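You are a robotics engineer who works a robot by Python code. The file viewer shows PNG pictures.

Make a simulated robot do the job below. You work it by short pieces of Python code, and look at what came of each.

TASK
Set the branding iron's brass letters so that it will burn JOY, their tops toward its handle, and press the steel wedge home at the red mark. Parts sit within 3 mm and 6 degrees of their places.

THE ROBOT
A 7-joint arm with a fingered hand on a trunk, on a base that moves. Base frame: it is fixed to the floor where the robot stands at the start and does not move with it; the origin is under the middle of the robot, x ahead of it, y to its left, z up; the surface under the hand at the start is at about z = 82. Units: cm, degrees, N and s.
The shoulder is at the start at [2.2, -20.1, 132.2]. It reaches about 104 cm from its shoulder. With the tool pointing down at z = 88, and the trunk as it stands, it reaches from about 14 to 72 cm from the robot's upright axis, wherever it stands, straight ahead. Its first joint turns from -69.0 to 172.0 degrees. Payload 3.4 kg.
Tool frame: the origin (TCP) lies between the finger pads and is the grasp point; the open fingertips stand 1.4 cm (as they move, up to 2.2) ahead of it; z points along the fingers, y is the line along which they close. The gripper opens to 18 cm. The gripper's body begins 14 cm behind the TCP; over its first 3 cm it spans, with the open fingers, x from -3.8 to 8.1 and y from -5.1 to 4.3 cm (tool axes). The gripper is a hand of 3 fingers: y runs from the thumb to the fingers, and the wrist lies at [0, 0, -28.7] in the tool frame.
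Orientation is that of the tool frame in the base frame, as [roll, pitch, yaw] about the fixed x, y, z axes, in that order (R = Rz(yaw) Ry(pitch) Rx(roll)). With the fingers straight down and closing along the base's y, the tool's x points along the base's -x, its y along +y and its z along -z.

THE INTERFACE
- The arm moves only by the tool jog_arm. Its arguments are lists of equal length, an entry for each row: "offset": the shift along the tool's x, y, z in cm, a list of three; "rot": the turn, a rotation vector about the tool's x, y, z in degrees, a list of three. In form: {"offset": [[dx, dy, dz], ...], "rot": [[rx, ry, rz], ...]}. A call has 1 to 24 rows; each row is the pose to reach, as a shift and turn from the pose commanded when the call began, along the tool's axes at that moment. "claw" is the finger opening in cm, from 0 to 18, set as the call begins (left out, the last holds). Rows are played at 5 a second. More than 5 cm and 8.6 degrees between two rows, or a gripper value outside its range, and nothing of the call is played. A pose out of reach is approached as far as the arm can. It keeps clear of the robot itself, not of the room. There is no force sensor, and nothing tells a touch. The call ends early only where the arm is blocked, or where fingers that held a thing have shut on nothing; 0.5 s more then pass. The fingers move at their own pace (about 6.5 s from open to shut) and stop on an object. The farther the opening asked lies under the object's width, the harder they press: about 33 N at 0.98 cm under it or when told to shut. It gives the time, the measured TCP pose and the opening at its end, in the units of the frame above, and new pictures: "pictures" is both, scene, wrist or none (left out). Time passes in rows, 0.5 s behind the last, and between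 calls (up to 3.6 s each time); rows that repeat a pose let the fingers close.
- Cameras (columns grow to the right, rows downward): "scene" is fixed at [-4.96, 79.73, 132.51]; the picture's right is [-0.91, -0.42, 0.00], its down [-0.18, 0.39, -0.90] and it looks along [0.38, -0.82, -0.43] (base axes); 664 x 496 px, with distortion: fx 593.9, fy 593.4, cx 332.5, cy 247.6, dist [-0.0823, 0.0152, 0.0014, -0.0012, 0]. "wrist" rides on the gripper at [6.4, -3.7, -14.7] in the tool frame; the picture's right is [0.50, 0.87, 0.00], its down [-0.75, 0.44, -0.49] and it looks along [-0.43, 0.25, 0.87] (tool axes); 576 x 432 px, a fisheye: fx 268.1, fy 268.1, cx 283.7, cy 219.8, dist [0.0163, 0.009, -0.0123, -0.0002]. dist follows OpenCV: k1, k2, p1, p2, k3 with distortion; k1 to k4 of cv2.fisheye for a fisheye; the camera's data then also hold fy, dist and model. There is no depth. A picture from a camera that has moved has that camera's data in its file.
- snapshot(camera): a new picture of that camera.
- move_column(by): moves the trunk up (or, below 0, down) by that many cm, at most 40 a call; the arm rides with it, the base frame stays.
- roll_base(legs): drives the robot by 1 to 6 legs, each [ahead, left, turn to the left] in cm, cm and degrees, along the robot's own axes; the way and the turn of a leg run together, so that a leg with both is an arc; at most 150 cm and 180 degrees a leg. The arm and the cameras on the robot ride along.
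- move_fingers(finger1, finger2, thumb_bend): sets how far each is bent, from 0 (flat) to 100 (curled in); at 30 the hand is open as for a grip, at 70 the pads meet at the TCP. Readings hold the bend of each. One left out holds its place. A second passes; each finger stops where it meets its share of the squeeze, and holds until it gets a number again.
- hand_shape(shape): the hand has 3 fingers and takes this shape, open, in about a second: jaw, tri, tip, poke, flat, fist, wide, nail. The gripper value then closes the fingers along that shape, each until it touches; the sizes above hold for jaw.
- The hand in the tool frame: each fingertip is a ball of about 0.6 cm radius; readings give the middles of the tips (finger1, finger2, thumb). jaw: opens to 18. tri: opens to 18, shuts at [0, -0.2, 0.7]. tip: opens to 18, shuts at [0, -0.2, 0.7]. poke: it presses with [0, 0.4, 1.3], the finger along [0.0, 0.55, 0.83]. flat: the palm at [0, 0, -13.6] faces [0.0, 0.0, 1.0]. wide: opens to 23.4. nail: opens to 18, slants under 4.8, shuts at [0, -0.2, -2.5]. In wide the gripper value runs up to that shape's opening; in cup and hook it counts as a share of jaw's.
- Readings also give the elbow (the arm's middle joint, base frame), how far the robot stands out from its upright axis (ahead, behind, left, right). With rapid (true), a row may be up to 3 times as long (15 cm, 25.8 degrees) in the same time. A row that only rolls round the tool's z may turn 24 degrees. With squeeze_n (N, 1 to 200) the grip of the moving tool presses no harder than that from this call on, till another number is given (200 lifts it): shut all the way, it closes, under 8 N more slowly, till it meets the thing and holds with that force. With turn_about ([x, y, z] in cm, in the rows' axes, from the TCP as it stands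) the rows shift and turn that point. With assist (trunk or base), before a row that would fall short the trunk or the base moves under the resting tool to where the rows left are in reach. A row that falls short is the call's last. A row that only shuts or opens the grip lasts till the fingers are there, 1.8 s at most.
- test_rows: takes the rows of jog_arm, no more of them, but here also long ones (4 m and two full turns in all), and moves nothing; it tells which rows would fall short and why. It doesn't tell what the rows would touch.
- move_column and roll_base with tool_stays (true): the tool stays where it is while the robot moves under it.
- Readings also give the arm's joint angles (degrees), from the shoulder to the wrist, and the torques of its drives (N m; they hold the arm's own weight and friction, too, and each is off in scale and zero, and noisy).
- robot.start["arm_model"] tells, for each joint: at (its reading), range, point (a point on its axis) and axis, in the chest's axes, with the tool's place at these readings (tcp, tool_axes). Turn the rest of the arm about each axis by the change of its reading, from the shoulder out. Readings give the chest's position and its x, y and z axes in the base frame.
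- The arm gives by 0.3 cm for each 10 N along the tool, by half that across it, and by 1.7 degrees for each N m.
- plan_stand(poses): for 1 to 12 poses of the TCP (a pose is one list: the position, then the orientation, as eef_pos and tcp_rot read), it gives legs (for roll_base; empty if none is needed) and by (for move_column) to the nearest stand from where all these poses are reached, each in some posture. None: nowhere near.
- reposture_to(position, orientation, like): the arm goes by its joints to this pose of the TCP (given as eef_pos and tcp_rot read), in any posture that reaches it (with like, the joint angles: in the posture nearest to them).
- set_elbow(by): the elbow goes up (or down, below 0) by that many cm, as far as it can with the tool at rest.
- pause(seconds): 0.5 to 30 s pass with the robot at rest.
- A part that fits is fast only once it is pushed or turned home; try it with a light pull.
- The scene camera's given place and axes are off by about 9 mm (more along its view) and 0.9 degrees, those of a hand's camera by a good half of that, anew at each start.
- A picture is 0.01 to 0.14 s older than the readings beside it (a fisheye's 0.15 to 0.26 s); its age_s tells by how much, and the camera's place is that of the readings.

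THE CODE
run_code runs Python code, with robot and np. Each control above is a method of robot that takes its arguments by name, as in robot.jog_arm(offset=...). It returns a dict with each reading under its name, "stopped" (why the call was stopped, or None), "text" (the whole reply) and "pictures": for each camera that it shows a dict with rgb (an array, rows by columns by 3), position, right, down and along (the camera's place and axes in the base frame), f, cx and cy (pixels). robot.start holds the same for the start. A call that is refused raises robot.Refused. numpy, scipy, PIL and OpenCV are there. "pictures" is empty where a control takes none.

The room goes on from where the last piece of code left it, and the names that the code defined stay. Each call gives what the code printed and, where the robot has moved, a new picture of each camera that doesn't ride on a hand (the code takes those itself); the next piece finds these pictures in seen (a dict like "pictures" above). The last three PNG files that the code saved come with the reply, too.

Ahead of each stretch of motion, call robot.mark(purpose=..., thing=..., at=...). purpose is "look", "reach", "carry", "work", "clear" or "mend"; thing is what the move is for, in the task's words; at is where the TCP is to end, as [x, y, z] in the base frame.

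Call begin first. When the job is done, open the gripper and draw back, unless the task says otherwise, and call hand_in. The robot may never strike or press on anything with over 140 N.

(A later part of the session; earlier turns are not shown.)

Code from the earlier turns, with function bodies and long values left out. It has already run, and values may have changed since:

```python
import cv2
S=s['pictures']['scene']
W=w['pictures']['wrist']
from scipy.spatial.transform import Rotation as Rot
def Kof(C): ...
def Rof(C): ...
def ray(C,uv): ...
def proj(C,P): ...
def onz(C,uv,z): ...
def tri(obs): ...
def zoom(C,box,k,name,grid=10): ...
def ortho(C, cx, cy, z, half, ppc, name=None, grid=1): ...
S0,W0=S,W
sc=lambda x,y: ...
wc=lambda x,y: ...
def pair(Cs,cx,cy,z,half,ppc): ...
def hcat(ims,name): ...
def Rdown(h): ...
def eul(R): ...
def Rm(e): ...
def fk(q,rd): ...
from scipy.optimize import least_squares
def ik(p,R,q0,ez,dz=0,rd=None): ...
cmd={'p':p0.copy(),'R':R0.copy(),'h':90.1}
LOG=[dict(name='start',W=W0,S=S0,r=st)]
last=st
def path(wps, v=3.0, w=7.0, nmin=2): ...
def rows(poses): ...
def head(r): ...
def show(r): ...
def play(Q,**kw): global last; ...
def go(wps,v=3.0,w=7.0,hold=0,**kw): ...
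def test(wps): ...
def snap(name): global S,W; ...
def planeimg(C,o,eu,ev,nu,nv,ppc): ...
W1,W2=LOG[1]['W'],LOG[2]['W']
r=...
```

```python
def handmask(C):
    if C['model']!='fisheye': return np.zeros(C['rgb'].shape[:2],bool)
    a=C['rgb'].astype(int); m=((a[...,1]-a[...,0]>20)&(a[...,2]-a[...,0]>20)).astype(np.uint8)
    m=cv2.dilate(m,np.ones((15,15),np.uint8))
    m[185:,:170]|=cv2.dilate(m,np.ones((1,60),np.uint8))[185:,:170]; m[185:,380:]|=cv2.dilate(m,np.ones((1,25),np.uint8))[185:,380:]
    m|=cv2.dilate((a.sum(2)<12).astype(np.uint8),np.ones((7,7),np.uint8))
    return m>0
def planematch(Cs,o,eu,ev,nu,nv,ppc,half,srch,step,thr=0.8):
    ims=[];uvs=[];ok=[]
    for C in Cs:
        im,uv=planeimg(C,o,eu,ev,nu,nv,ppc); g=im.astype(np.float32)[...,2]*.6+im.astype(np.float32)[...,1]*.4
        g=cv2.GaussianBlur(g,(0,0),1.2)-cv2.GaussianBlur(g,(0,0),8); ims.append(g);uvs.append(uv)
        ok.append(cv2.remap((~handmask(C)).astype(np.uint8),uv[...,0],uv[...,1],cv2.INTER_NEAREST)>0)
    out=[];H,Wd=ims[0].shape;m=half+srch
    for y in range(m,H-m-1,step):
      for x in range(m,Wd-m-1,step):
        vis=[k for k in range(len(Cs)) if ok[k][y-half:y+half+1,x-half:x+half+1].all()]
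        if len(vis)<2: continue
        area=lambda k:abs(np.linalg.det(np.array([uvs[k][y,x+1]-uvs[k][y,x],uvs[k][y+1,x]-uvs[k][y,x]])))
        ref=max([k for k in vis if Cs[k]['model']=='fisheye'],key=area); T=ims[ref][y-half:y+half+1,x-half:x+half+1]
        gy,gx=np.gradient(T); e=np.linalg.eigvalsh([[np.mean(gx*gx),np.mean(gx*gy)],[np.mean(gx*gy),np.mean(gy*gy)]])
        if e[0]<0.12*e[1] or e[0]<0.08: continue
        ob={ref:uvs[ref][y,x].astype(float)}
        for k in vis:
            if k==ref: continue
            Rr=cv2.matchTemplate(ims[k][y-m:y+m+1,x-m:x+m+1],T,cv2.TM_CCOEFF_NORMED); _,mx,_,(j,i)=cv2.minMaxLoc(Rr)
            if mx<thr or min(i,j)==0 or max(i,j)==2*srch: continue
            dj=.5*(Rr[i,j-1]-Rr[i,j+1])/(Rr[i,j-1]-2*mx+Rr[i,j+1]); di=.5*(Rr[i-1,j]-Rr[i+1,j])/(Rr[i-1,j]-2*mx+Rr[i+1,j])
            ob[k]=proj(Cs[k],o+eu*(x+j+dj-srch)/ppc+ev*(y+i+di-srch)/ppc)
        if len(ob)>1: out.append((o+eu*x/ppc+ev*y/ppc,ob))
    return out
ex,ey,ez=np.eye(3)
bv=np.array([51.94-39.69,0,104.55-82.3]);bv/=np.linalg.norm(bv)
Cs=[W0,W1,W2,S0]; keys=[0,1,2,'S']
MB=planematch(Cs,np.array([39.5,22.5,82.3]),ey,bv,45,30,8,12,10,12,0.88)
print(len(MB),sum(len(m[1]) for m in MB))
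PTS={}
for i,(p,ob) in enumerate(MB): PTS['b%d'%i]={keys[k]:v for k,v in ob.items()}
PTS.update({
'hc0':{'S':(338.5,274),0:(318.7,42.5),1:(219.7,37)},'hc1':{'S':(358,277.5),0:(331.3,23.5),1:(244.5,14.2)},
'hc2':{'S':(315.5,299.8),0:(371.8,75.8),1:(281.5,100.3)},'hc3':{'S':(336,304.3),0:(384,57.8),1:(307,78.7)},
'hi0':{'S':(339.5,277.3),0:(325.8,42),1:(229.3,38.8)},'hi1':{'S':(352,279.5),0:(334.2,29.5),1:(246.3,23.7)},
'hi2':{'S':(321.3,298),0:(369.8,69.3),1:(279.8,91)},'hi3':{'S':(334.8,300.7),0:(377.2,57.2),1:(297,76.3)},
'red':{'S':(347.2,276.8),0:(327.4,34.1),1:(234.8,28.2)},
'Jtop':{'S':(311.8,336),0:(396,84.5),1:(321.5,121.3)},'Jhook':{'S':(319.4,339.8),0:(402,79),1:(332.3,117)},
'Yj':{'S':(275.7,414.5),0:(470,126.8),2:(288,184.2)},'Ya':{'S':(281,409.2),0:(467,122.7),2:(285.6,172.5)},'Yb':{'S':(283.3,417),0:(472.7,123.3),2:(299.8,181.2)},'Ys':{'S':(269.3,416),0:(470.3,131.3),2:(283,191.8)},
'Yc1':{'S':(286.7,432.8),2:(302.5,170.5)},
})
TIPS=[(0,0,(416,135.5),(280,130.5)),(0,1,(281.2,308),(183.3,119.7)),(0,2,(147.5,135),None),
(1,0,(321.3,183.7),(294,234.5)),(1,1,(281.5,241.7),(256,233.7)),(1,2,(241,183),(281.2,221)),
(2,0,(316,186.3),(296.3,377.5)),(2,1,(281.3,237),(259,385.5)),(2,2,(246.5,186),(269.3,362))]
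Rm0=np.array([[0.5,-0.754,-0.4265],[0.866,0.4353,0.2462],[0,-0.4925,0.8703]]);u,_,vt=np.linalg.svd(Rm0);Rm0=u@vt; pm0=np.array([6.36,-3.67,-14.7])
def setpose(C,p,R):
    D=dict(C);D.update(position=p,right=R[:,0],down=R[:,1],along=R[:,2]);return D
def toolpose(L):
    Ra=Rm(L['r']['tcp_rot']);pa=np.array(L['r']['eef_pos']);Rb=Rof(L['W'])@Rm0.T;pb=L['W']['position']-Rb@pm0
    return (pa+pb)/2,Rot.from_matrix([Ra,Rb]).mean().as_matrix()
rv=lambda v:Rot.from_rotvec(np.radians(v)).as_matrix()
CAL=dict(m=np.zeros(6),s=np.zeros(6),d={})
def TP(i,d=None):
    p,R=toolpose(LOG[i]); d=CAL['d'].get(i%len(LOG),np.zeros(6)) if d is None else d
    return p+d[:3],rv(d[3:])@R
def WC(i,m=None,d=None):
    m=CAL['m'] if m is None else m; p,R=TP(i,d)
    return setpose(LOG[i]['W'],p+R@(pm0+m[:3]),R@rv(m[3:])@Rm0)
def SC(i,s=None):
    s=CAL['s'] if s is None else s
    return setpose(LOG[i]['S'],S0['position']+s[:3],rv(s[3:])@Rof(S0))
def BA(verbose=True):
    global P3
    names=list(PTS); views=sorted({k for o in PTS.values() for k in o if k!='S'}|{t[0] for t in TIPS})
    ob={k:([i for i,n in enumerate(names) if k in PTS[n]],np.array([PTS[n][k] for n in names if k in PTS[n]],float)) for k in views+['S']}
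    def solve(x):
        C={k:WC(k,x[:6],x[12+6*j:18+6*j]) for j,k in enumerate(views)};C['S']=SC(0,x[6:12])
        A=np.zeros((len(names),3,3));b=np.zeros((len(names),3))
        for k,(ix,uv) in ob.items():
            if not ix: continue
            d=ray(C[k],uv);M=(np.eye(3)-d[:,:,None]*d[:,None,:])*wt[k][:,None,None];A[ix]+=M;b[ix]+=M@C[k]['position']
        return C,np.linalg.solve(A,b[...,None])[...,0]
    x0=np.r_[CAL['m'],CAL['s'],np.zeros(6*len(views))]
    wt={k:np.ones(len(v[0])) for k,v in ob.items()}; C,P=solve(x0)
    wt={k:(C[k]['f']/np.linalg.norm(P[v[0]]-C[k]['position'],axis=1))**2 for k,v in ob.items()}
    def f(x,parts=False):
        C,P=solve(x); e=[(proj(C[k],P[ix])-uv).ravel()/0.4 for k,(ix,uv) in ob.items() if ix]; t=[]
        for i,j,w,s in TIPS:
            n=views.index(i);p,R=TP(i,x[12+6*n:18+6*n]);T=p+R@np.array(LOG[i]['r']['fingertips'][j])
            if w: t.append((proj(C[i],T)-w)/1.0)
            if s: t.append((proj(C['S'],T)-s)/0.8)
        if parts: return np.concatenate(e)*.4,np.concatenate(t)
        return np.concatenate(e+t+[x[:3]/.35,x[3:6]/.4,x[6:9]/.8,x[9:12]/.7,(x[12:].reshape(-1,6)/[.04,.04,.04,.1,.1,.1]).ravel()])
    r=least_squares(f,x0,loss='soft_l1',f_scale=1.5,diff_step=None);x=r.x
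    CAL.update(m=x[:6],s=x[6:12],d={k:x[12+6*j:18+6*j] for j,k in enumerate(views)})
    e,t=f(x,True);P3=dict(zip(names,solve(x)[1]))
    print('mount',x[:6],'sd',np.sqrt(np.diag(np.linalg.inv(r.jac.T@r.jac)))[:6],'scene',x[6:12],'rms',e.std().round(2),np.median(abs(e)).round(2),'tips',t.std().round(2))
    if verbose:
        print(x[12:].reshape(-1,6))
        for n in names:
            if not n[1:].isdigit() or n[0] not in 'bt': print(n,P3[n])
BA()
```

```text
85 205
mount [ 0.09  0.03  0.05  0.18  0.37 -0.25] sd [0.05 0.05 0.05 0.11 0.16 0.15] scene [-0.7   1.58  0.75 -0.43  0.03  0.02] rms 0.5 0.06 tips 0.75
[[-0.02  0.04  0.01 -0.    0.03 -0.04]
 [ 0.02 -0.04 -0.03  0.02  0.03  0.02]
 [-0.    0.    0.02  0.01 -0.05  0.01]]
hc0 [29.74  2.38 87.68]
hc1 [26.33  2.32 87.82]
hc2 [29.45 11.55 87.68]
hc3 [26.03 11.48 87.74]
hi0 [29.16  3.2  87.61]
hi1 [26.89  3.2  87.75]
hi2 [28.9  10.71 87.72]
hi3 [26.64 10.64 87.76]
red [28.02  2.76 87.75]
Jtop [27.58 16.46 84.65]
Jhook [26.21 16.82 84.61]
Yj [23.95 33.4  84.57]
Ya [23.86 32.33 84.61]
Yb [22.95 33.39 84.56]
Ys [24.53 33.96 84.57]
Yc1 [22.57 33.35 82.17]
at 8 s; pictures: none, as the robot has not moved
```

```python
from PIL import ImageDraw
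from scipy.ndimage import map_coordinates
from scipy.optimize import minimize
def boxpts(b):
    x,y,zt,h,a,w,t=b[:7]; R=rv([0,0,h])
    if len(b)>7: R=rv([b[7],b[8],0])@R
    L=np.array([[sx*a/2,sy*w/2,z] for z in (0,-t) for sx,sy in ((1,1),(-1,1),(-1,-1),(1,-1))])
    return L@R.T+[x,y,zt]
FACES=[(0,1,2,3),(4,5,6,7),(0,1,5,4),(1,2,6,5),(2,3,7,6),(3,0,4,7)]
def edges(C,b):
    P=boxpts(b);c=P.mean(0);E={}
    for F in FACES:
        fc=P[list(F)].mean(0)
        if (fc-c)@(C['position']-fc)>0:
            for i in range(4):
                e=tuple(sorted((F[i],F[(i+1)%4])));E[e]=E.get(e,0)+1
    return E
def over(C,bs,size=600,pad=10):
    bs=[bs] if np.ndim(bs[0])==0 else bs
    uv=np.concatenate([proj(C,boxpts(b)) for b in bs]);c=(uv.max(0)+uv.min(0))/2;h=int(np.ptp(uv,axis=0).max()/2+pad)
    box=(int(c[0])-h,int(c[1])-h,int(c[0])+h,int(c[1])+h);k=max(1,size//(2*h));im=zoom(C,box,k,None);d=ImageDraw.Draw(im)
    for b in bs:
        q=(proj(C,boxpts(b))-box[:2]+.5)*k
        for i,j in edges(C,b): d.line([*q[i],*q[j]],fill=(255,0,255))
    return im
def fitbox(Cs,b,free,inner=0.0):
    b=np.array(b,float);dat=[]
    for C in Cs:
        a=C['rgb'].astype(np.float32);teal=cv2.dilate(((a[...,1]-a[...,0]>12)&(a[...,2]-a[...,0]>8)).astype(np.uint8),np.ones((3,3),np.uint8))
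        dat.append((C,a,teal,edges(C,b)))
    ts=np.linspace(.12,.88,14)[:,None]; sc_=np.array([.1,.1,.1,4,.1,.1,.1,4,4])[free]
    def score(x,dl):
        bb=b.copy();bb[free]+=x*sc_;P=boxpts(bb);s=0
        for C,a,teal,E in dat:
            q=proj(C,P)
            for (i,j),n in E.items():
                if n==2 and not inner: continue
                t=q[j]-q[i];L=np.linalg.norm(t);nn=np.array([-t[1],t[0]])/L;pp=q[i]+ts*t
                g=lambda p:np.array([map_coordinates(a[...,c],[p[:,1],p[:,0]],order=1) for c in range(3)])
                ok=1-map_coordinates(teal.astype(float),[pp[:,1],pp[:,0]],order=1) if teal.any() else 1
                s+=np.linalg.norm(((g(pp+dl*nn)-g(pp-dl*nn))*ok).mean(1))*L0[id(C),i,j]*(inner if n==2 else 1)
        return -s
    L0={(id(C),i,j):np.linalg.norm(np.subtract(*proj(C,boxpts(b)[[i,j]]))) for C,_,_,E in dat for i,j in E}
    x=np.zeros(len(free))
    for dl in (1.5,.8):
        x=minimize(score,x,args=(dl,),method='Nelder-Mead',options=dict(initial_simplex=np.r_[[x],x+np.eye(len(x))*.7],xatol=.02,fatol=.5,maxfev=500)).x
    b[free]+=x*sc_;return b
ALL=[0,1,2,3,4,5,6]
bY=fitbox([WC(2),WC(0),SC(0)],[23.87,33.3,84.5,225,2.05,1.85,2.3],ALL)
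bJ=fitbox([WC(1),WC(0),SC(0)],[26.9,16.8,84.5,305,2.05,1.6,2.3],ALL)
print(tri([(SC(0),(199.8,283.7)),(WC(0),(286.5,184))]),tri([(SC(0),(249,260.5)),(WC(0),(233.7,139)),(WC(1),(106.3,136.5))]))
pO=tri([(SC(0),(199.8,283.7)),(WC(0),(286.5,184))])[0];pW=tri([(SC(0),(249,260.5)),(WC(0),(233.7,139)),(WC(1),(106.3,136.5))])[0]
bO=fitbox([WC(0),SC(0)],[*pO,20,2.05,2.05,2.3],ALL)
bW=fitbox([WC(0),WC(1),SC(0)],[*pW,-3,2.05,1.35,2],ALL)
print(bY,bJ,bO,bW,sep='\n')
hcat([over(WC(2),bY),over(SC(0),bY),over(WC(1),bJ)],'w.png')
hcat([over(WC(0),bO),over(SC(0),bO),over(SC(0),bJ)],'s.png')
hcat([over(WC(0),bW),over(WC(1),bW),over(SC(0),bW)],'o.png')
```

```text
(array([52.1 , 10.25, 84.51]), [0.05327803136361984, 0.05327803136363459]) (array([49.52, -1.35, 84.25]), [0.06866356062990026, 0.024340956022006525, 0.05144814526298242])
[ 23.92  33.45  84.54 225.58   2.1    1.84   2.52]
[ 26.88  16.84  84.47 307.32   1.92   1.56   2.46]
[52.31 10.39 84.57 21.71  1.2   1.74  2.7 ]
[49.55 -1.29 84.24 -1.17  2.07  1.53  2.02]
at 8 s; pictures: w.png, s.png, o.png
```

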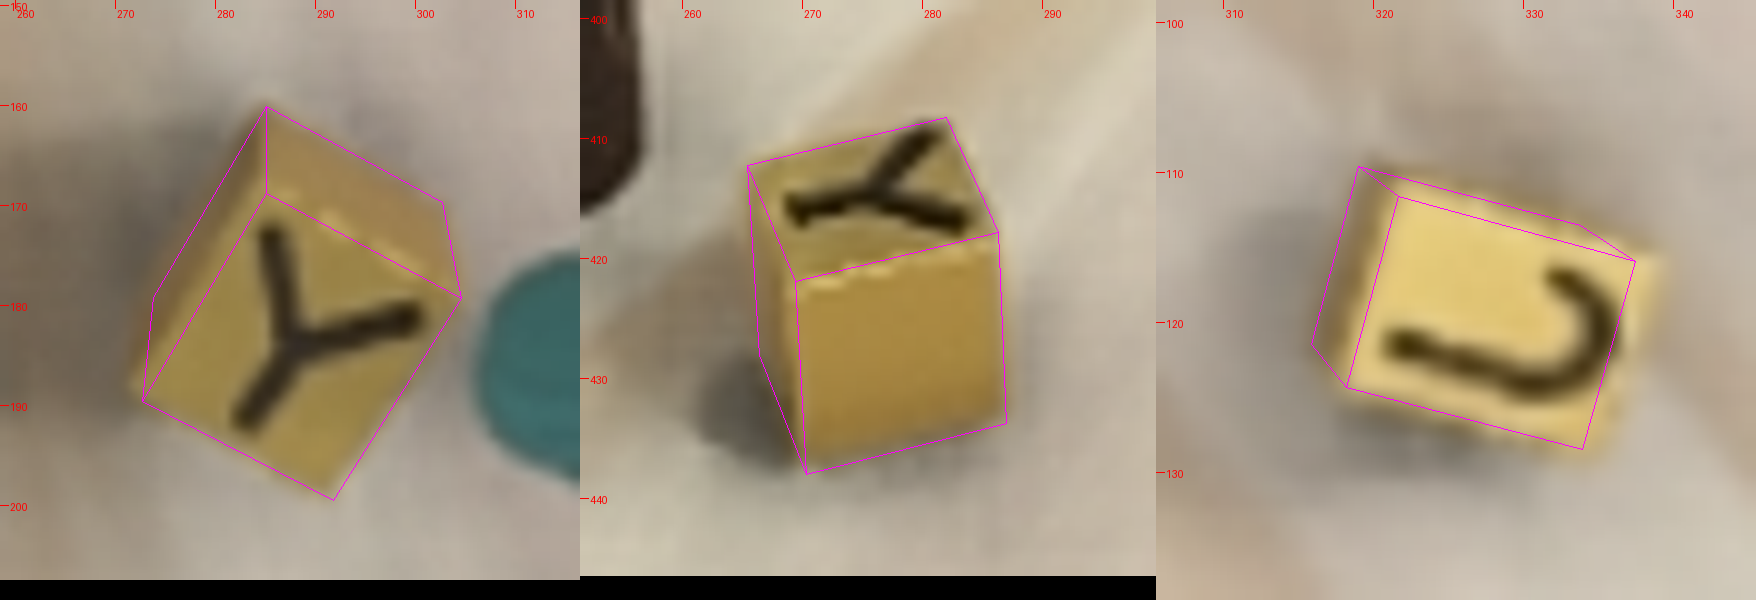

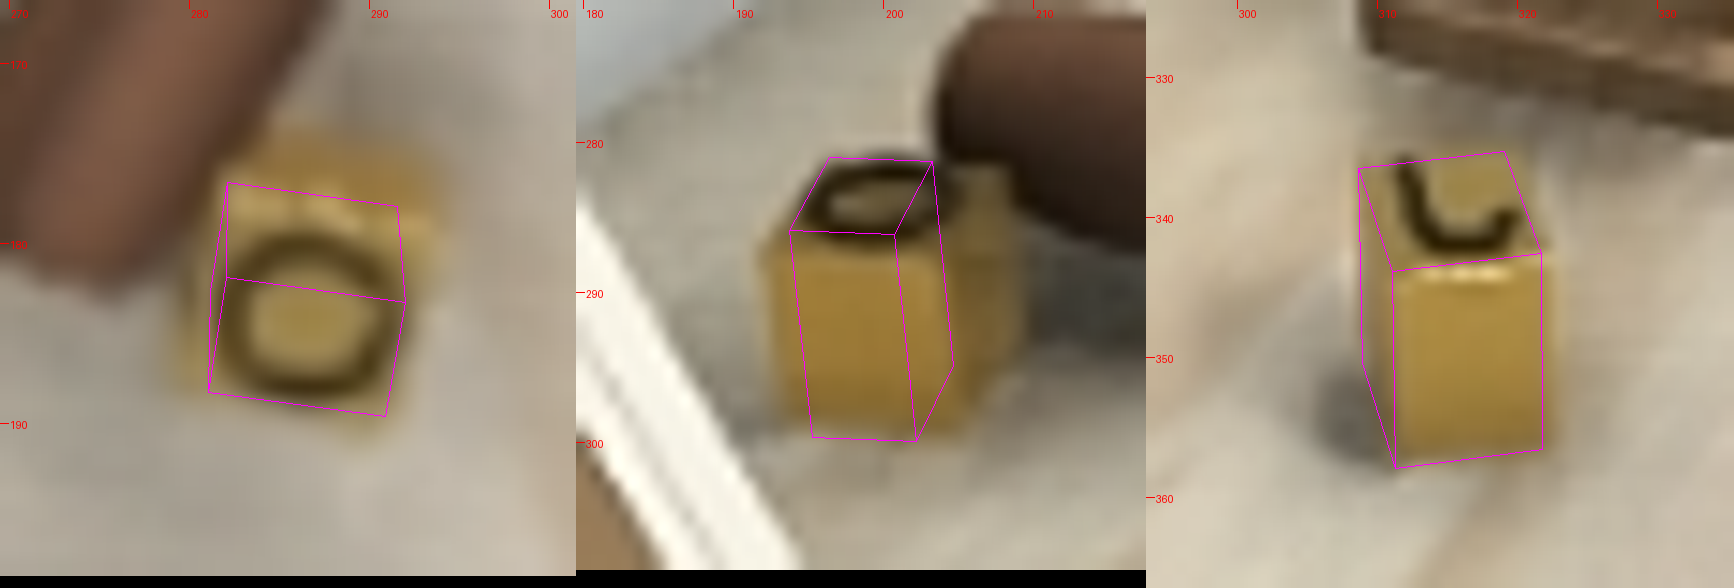

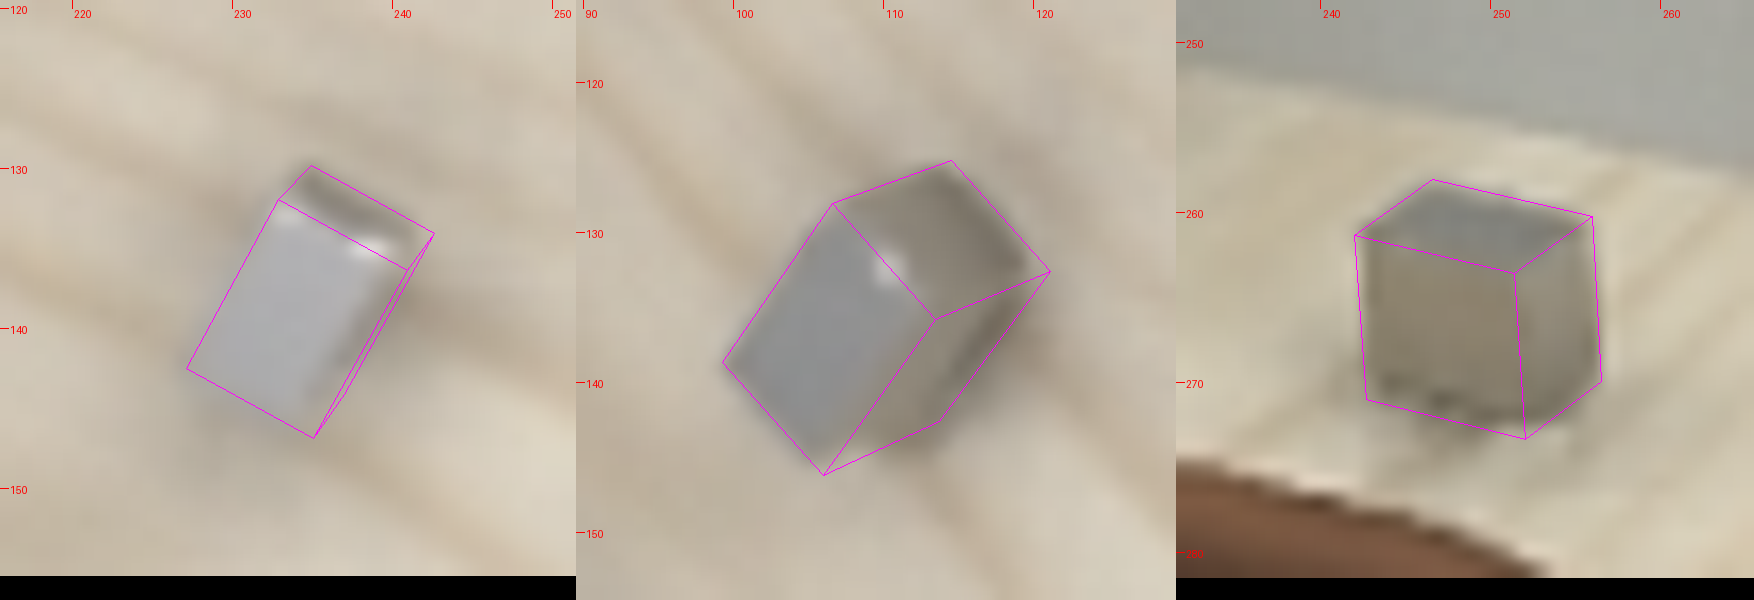

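```python
def hv(h): return np.array([np.cos(np.radians(h)),np.sin(np.radians(h)),0])
def err(i=-1):
    p,R=TP(i); return p-cmd['p'],np.degrees(Rot.from_matrix(R@cmd['R'].T).as_rotvec())
print(err())
g=np.array([23.93,33.44,84.7])-0.6*hv(135.3)-0.6*err()[0]
print(g)
r=go([(g[0],g[1],87,135.4),(*g,135.4)],v=1.3,squeeze_n=8)
snap('atY'); print(err())
hcat([over(WC(-1),bY,900,30),over(SC(-1),bY,900,30)],'o.png')
```

```text
(array([-0.09,  0.02,  0.05]), array([-0.27, -0.18, -0.21]))
[24.41 33.   84.67]
t 9.6 stopped None pos [24.42, 33.12, 84.81] rot [-179.7, -0.3, -134.8] h 135.2 w 3.6 
 bend [62.0, 62.0, 62.0] tips [[2.14, 1.22, 0.63], [-2.15, 1.16, 0.71], [-0.03, -2.58, 0.68]] 
 q [60.4, -23.6, -92.8, 71.6, -119.2, 90.7, 140.6] tq [10.19, -11.61, 5.53, 2.01, 1.04, -0.11, -0.2] elbow [31.46, -1.69, 114.97]
LOG 3
(array([-0.  ,  0.09,  0.13]), array([-0.43, -0.  , -0.21]))
at 10 s; pictures: scene, w.png, o.png
```

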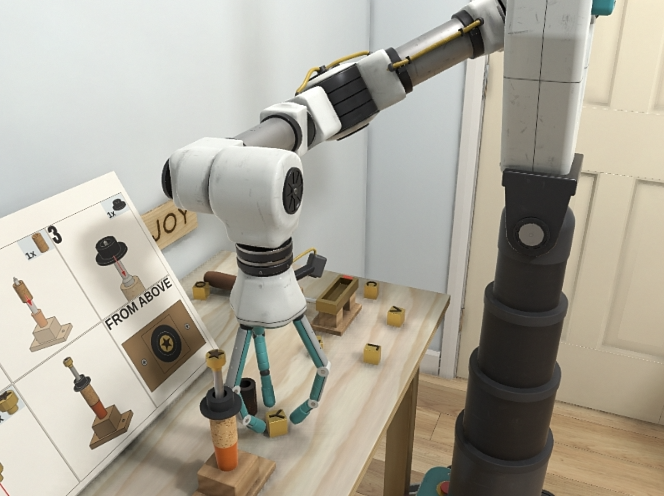

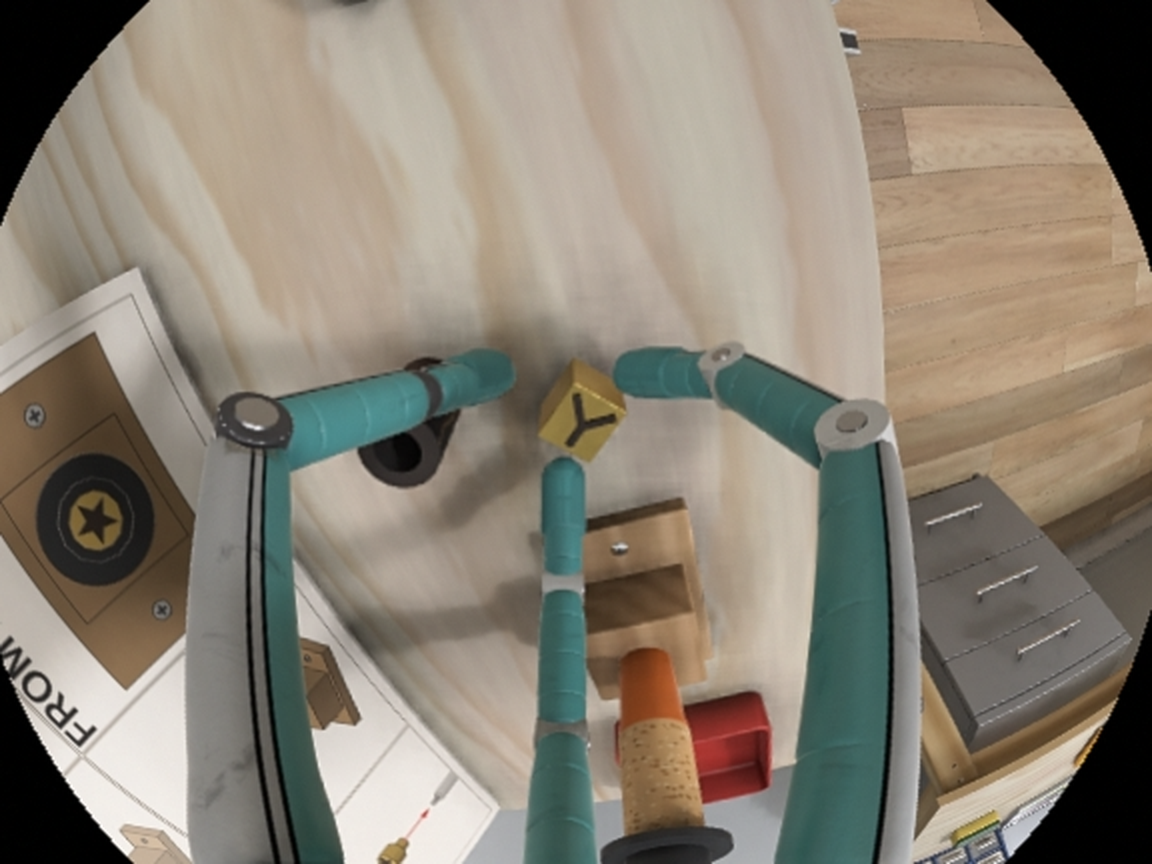

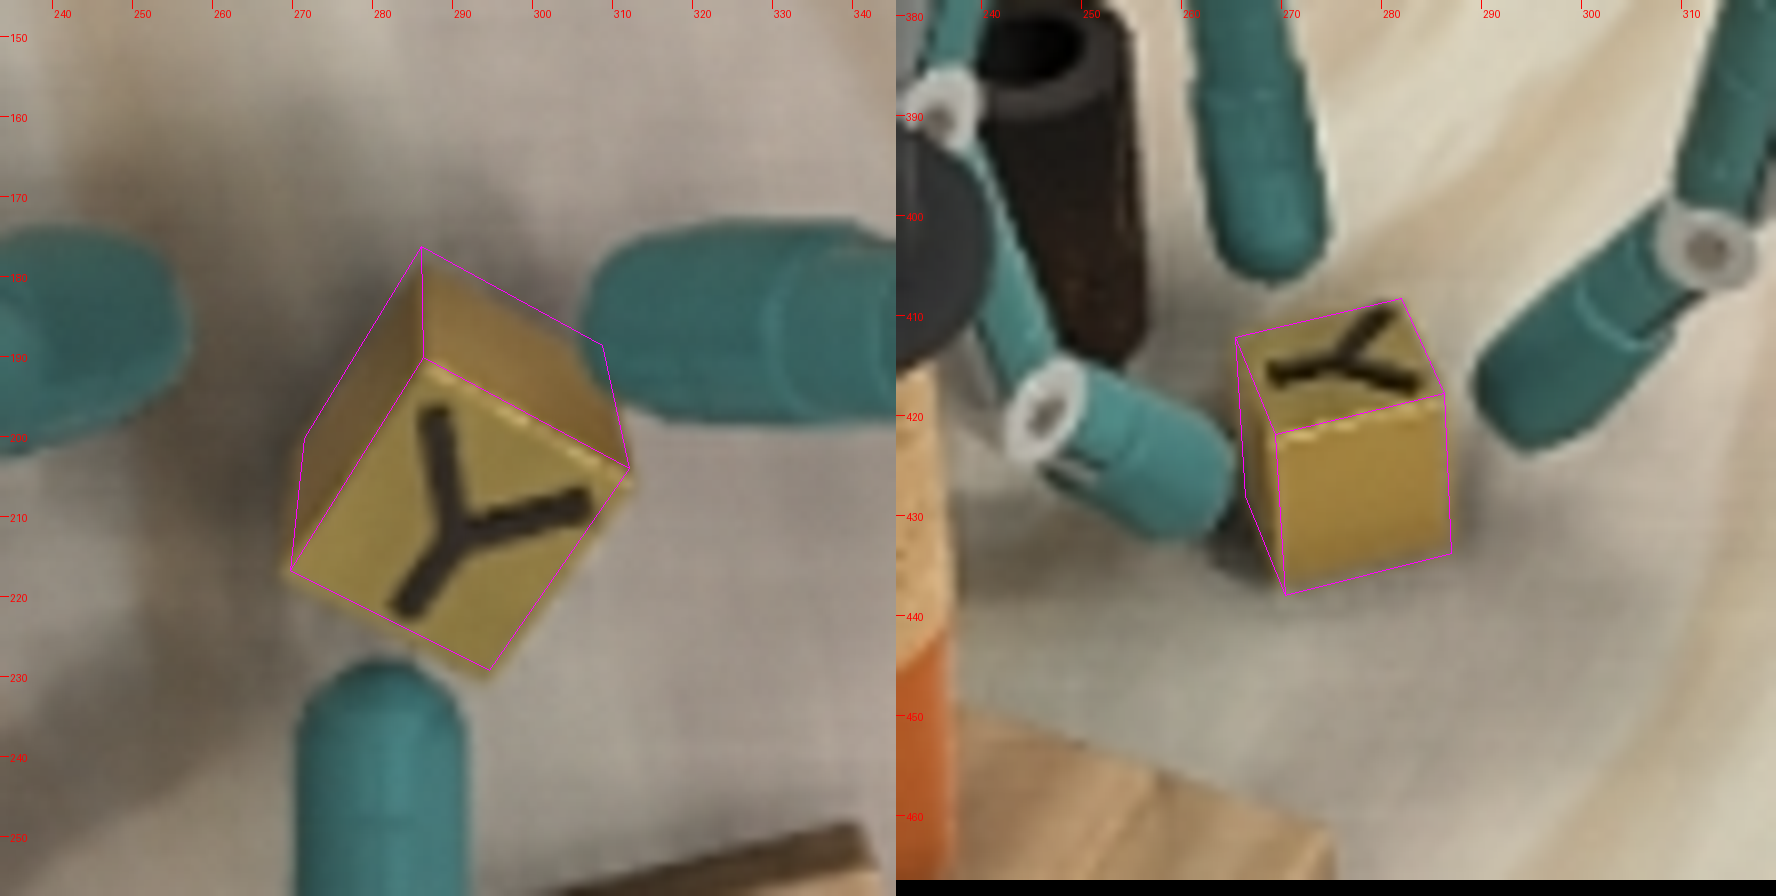

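```python
def fing(**kw):
    global last
    last=r=robot.move_fingers(**kw); show(r); return r
r=fing(finger1=66.5,finger2=66.5,thumb_bend=69)
print(r['text'][:300])
snap('gripY'); print(err())
hcat([over(WC(-1),bY,900,30),over(SC(-1),bY,900,30)],'o.png')
```

```text
t 10.9 stopped None pos [24.43, 33.12, 84.85] rot [-179.7, -0.2, -134.8] h 135.2 w 0.95 
 bend [65.0, 65.0, 69.0] tips [[1.45, 0.83, 0.79], [-1.54, 0.94, 0.74], [0.04, -1.05, 0.79]] 
 q [60.4, -23.6, -92.8, 71.6, -119.2, 90.7, 140.6] tq [10.63, -10.51, 5.56, 2.32, 1.15, -0.07, -0.25] elbow [31.46, -1.69, 114.97]
t: 10.9
eef_pos: [24.43, 33.12, 84.85]
tcp_rot: [-179.7, -0.2, -134.8]
grip_width: 0.95
shape: fingers
bend: [65.0, 65.0, 69.0]
fingertips: [[1.45, 0.83, 0.79], [-1.54, 0.94, 0.74], [0.04, -1.05, 0.79]]
joint angles: [60.4, -23.6, -92.8, 71.6, -119.2, 90.7, 140.6]
joint torques: [10.63, -10.51, 5.56
LOG 4
(array([0.  , 0.1 , 0.17]), array([-0.38, -0.04, -0.22]))
at 11 s; pictures: scene, w.png, o.png
```

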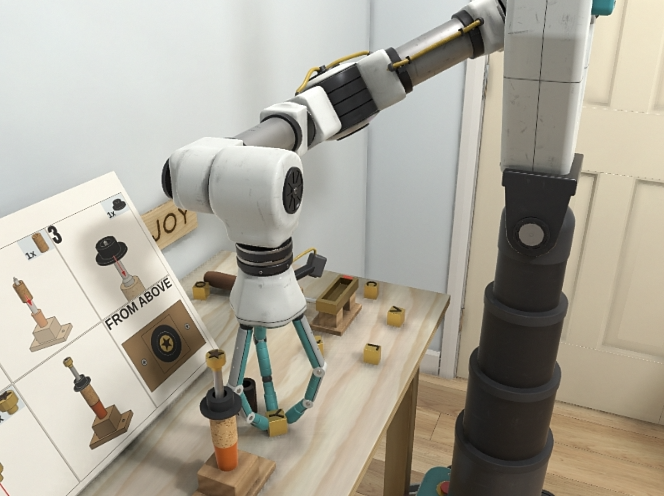

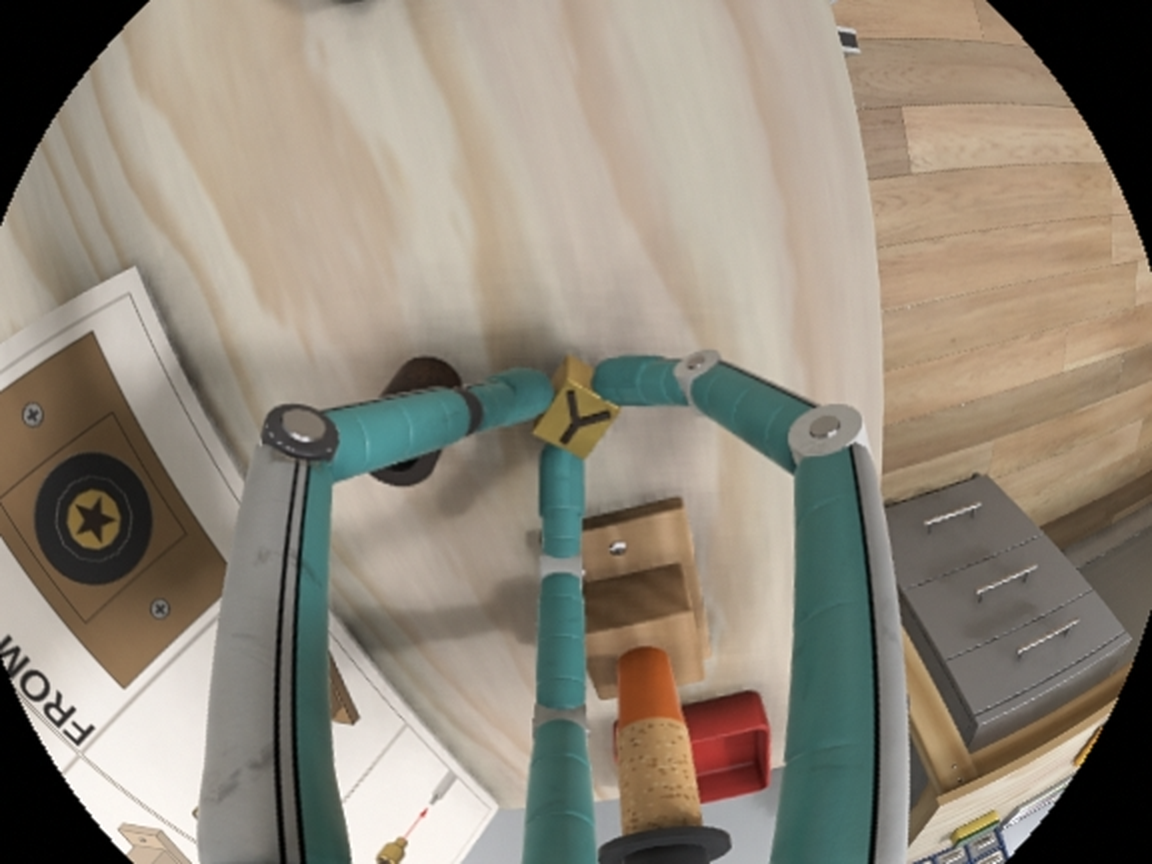

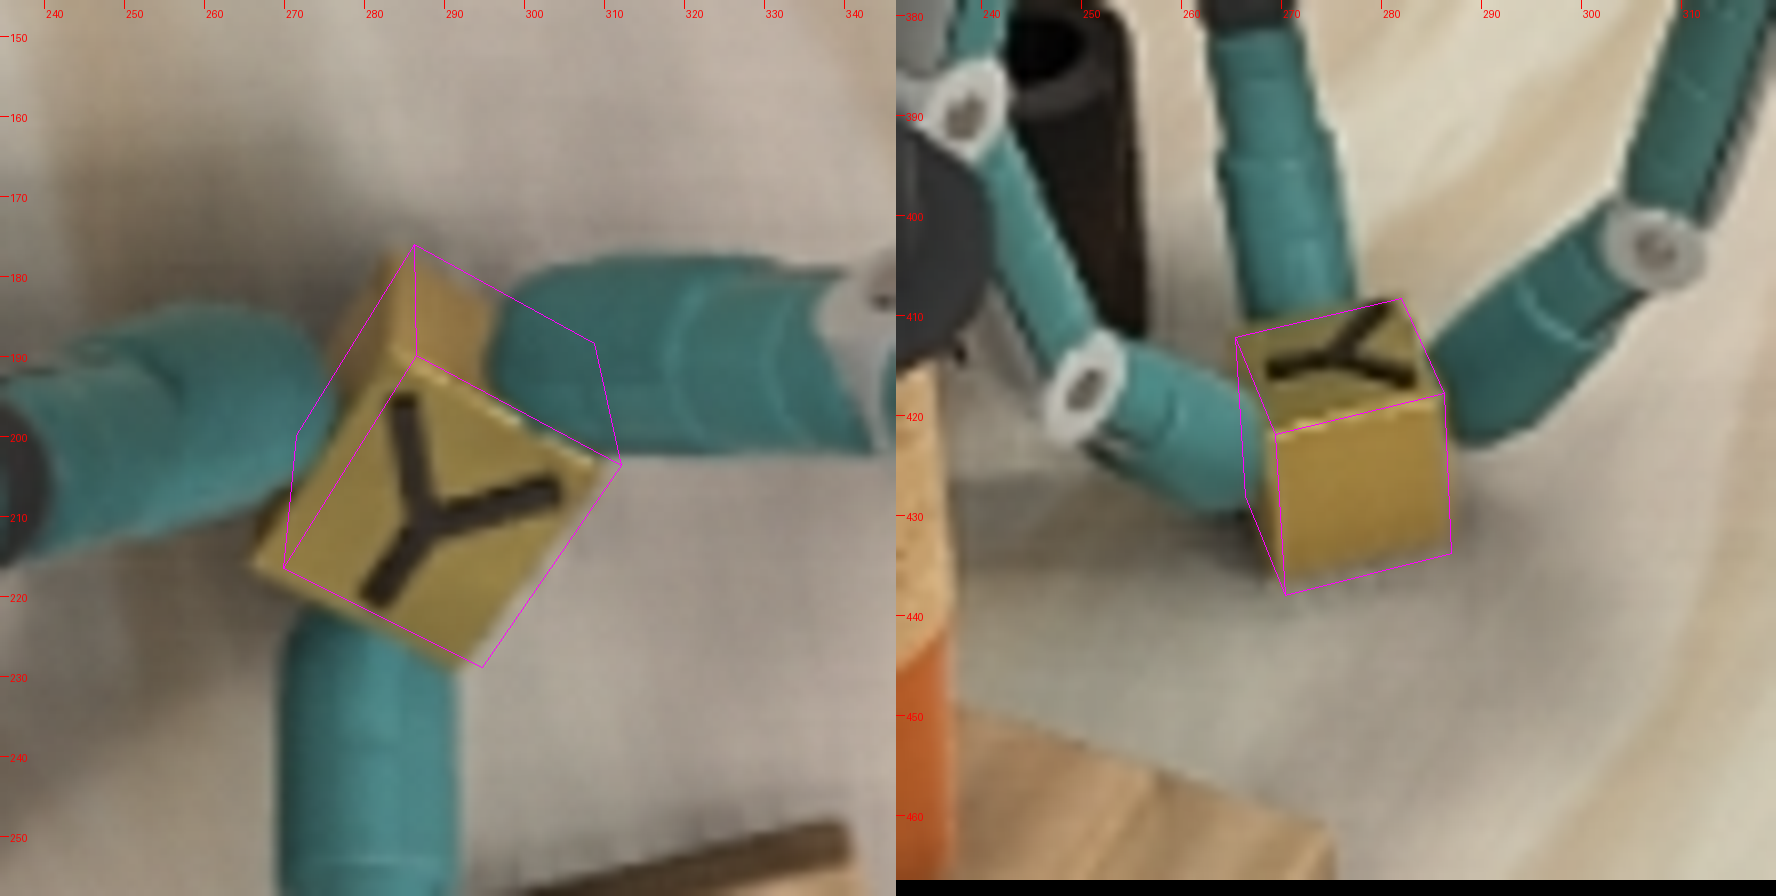

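```python
robot.mark(purpose='carry',thing='brass letter Y',at=[27.8,9.95,89.4])
c=cmd['p'].copy()
test([(c[0],c[1]-.5,89.5,137),(26,22,94,200),(27.8,10.5,93,268),(27.8,9.95,91.3,272)])
r=go([(c[0],c[1],86.5,135.4)],v=0.8)
if r['shape']=='fingers' and r['fingertips'][0][0]-r['fingertips'][1][0]>2.85:
    r=go([(c[0],c[1]-.8,90,139),(26,22,94,200),(27.7,11,93.2,265),(27.8,9.95,91.3,272)],v=2.5,w=7.5)
snap('Yover'); print(err())
ortho(WC(-1),28,8,87.7,(4,7),90,'o.png')
zoom(SC(-1),(290,240,380,330),10,'s.png')
```

```text
every row is in reach
fingertips at the last pose, as now bent (base frame): [[29.3, 9.2, 90.6], [26.3, 9.1, 90.6], [27.8, 11.0, 90.6]]
t 12.3 stopped None pos [24.44, 33.03, 86.52] rot [-179.7, -0.2, -134.8] h 135.2 w 0.92 
 bend [65.0, 65.0, 69.0] tips [[1.45, 0.83, 0.79], [-1.54, 0.94, 0.74], [0.04, -1.05, 0.79]] 
 q [61.7, -23.7, -91.6, 72.9, -118.2, 92.2, 141.2] tq [11.08, -11.03, 6.45, 2.45, 1.32, 0.1, -0.2] elbow [32.19, -1.87, 115.51]
t 17.9 stopped None pos [27.87, 10.02, 91.56] rot [-180.0, 0.1, 2.1] h 272.1 w 0.92 
 bend [65.0, 65.0, 69.0] tips [[1.45, 0.83, 0.79], [-1.54, 0.94, 0.74], [0.04, -1.05, 0.79]] 
 q [78.5, 9.4, -97.8, 112.5, -104.8, 85.8, 12.4] tq [12.74, -2.24, 6.79, 0.8, 1.22, 0.06, -0.22] elbow [39.75, -23.52, 123.79]
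LOG 5
(array([0.11, 0.06, 0.24]), array([-0.02,  0.08,  0.08]))
at 18 s; pictures: scene, w.png, o.png, s.png
```

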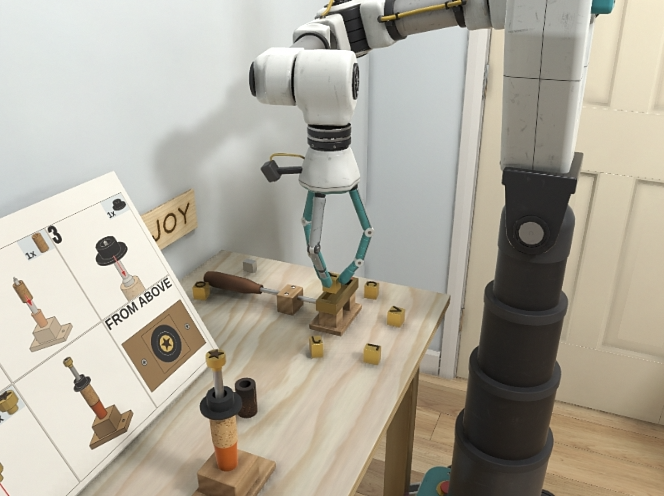

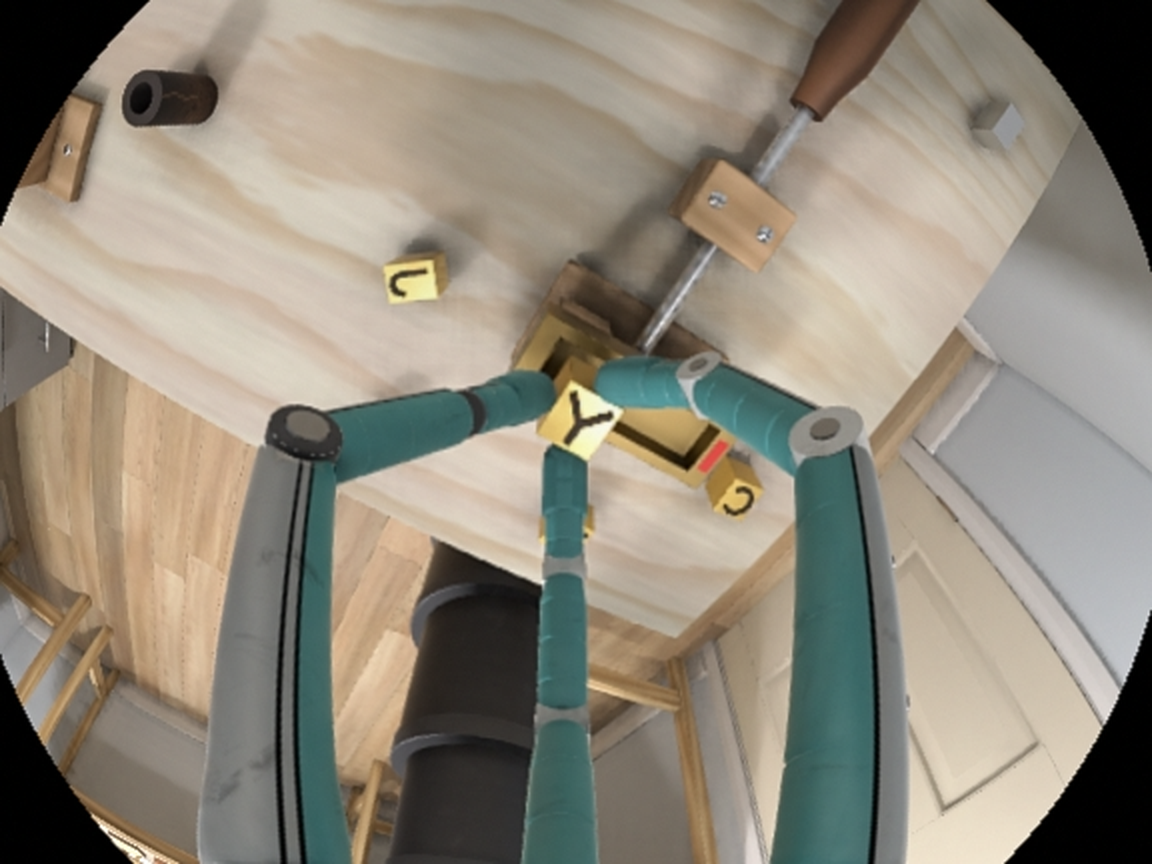

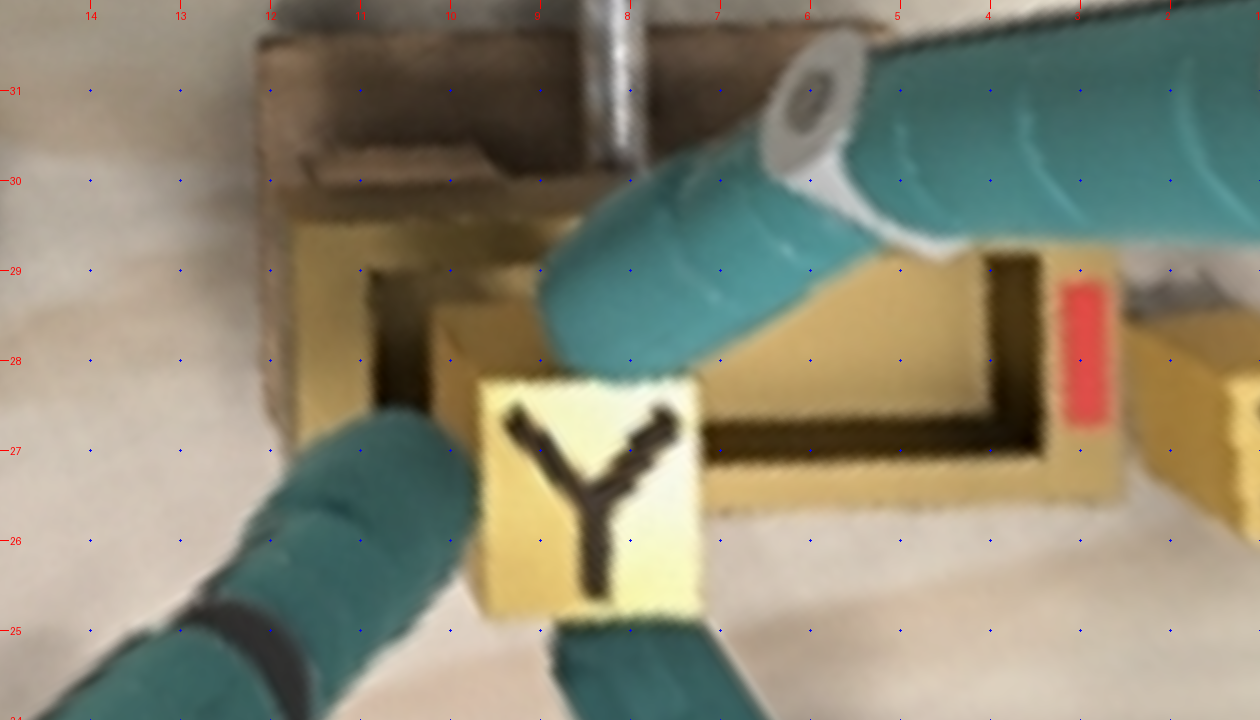

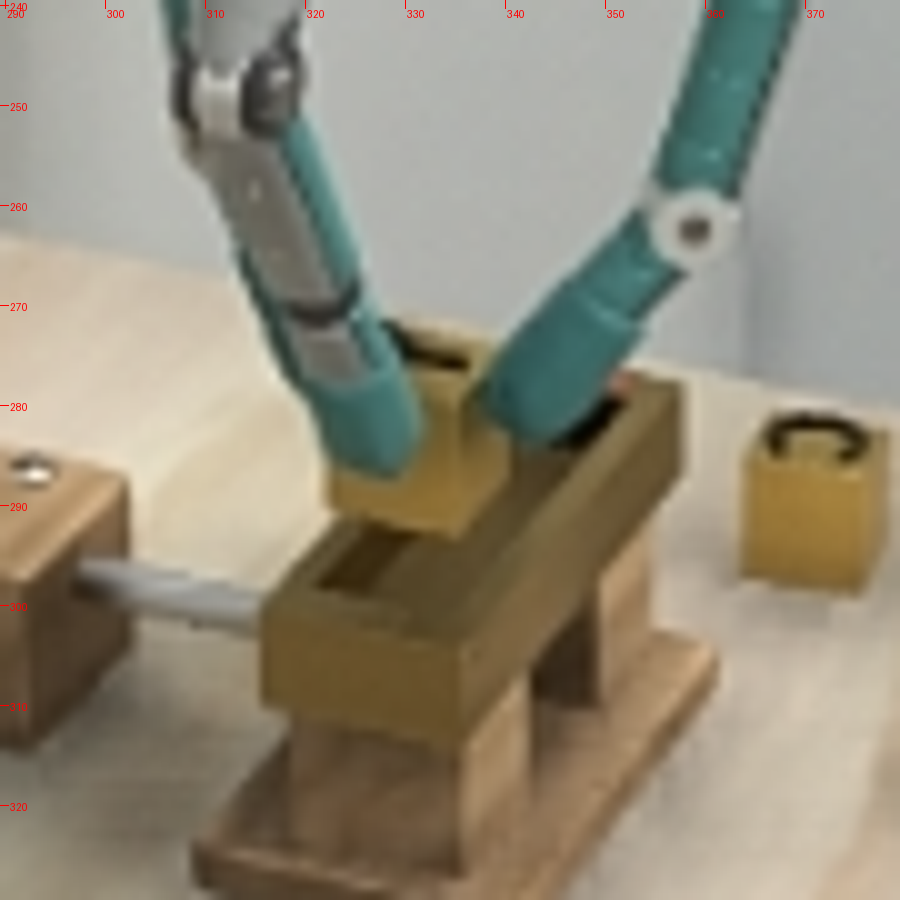

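```python
def marks(C,box,k,pts):
    im=zoom(C,box,k,None);d=ImageDraw.Draw(im)
    for n,p in pts.items():
        q=(proj(C,p)-box[:2]+.5)*k;d.ellipse([q[0]-2,q[1]-2,q[0]+2,q[1]+2],fill=(255,0,255));d.text((q[0]+3,q[1]+3),n,fill=(255,0,255))
    return im
hp={n:P3[n] for n in P3 if n[0] in 'hrJ'}
marks(WC(5),(245,130,390,265),10,hp).save('w.png')
hcat([marks(WC(5),(180,110,240,170),12,hp),zoom(W,(330,70,410,140),10,None)],'o.png')
hcat([zoom(LOG[i]['W'],(255,170,325,240),12,None) for i in (4,5)],'s.png')
print({n:proj(WC(5),p).round(1).tolist() for n,p in hp.items()})
```

```text
{'hc0': [373.7, 215.9], 'hc1': [348.8, 246.7], 'hc2': [275.4, 158.1], 'hc3': [252.5, 195.9], 'hi0': [361.7, 216.0], 'hi1': [344.9, 236.9], 'hi2': [281.3, 170.2], 'hi3': [266.1, 195.1], 'red': [357.3, 229.6], 'Jtop': [213.8, 137.3], 'Jhook': [203.1, 148.9]}
at 18 s; pictures: w.png, o.png, s.png
```

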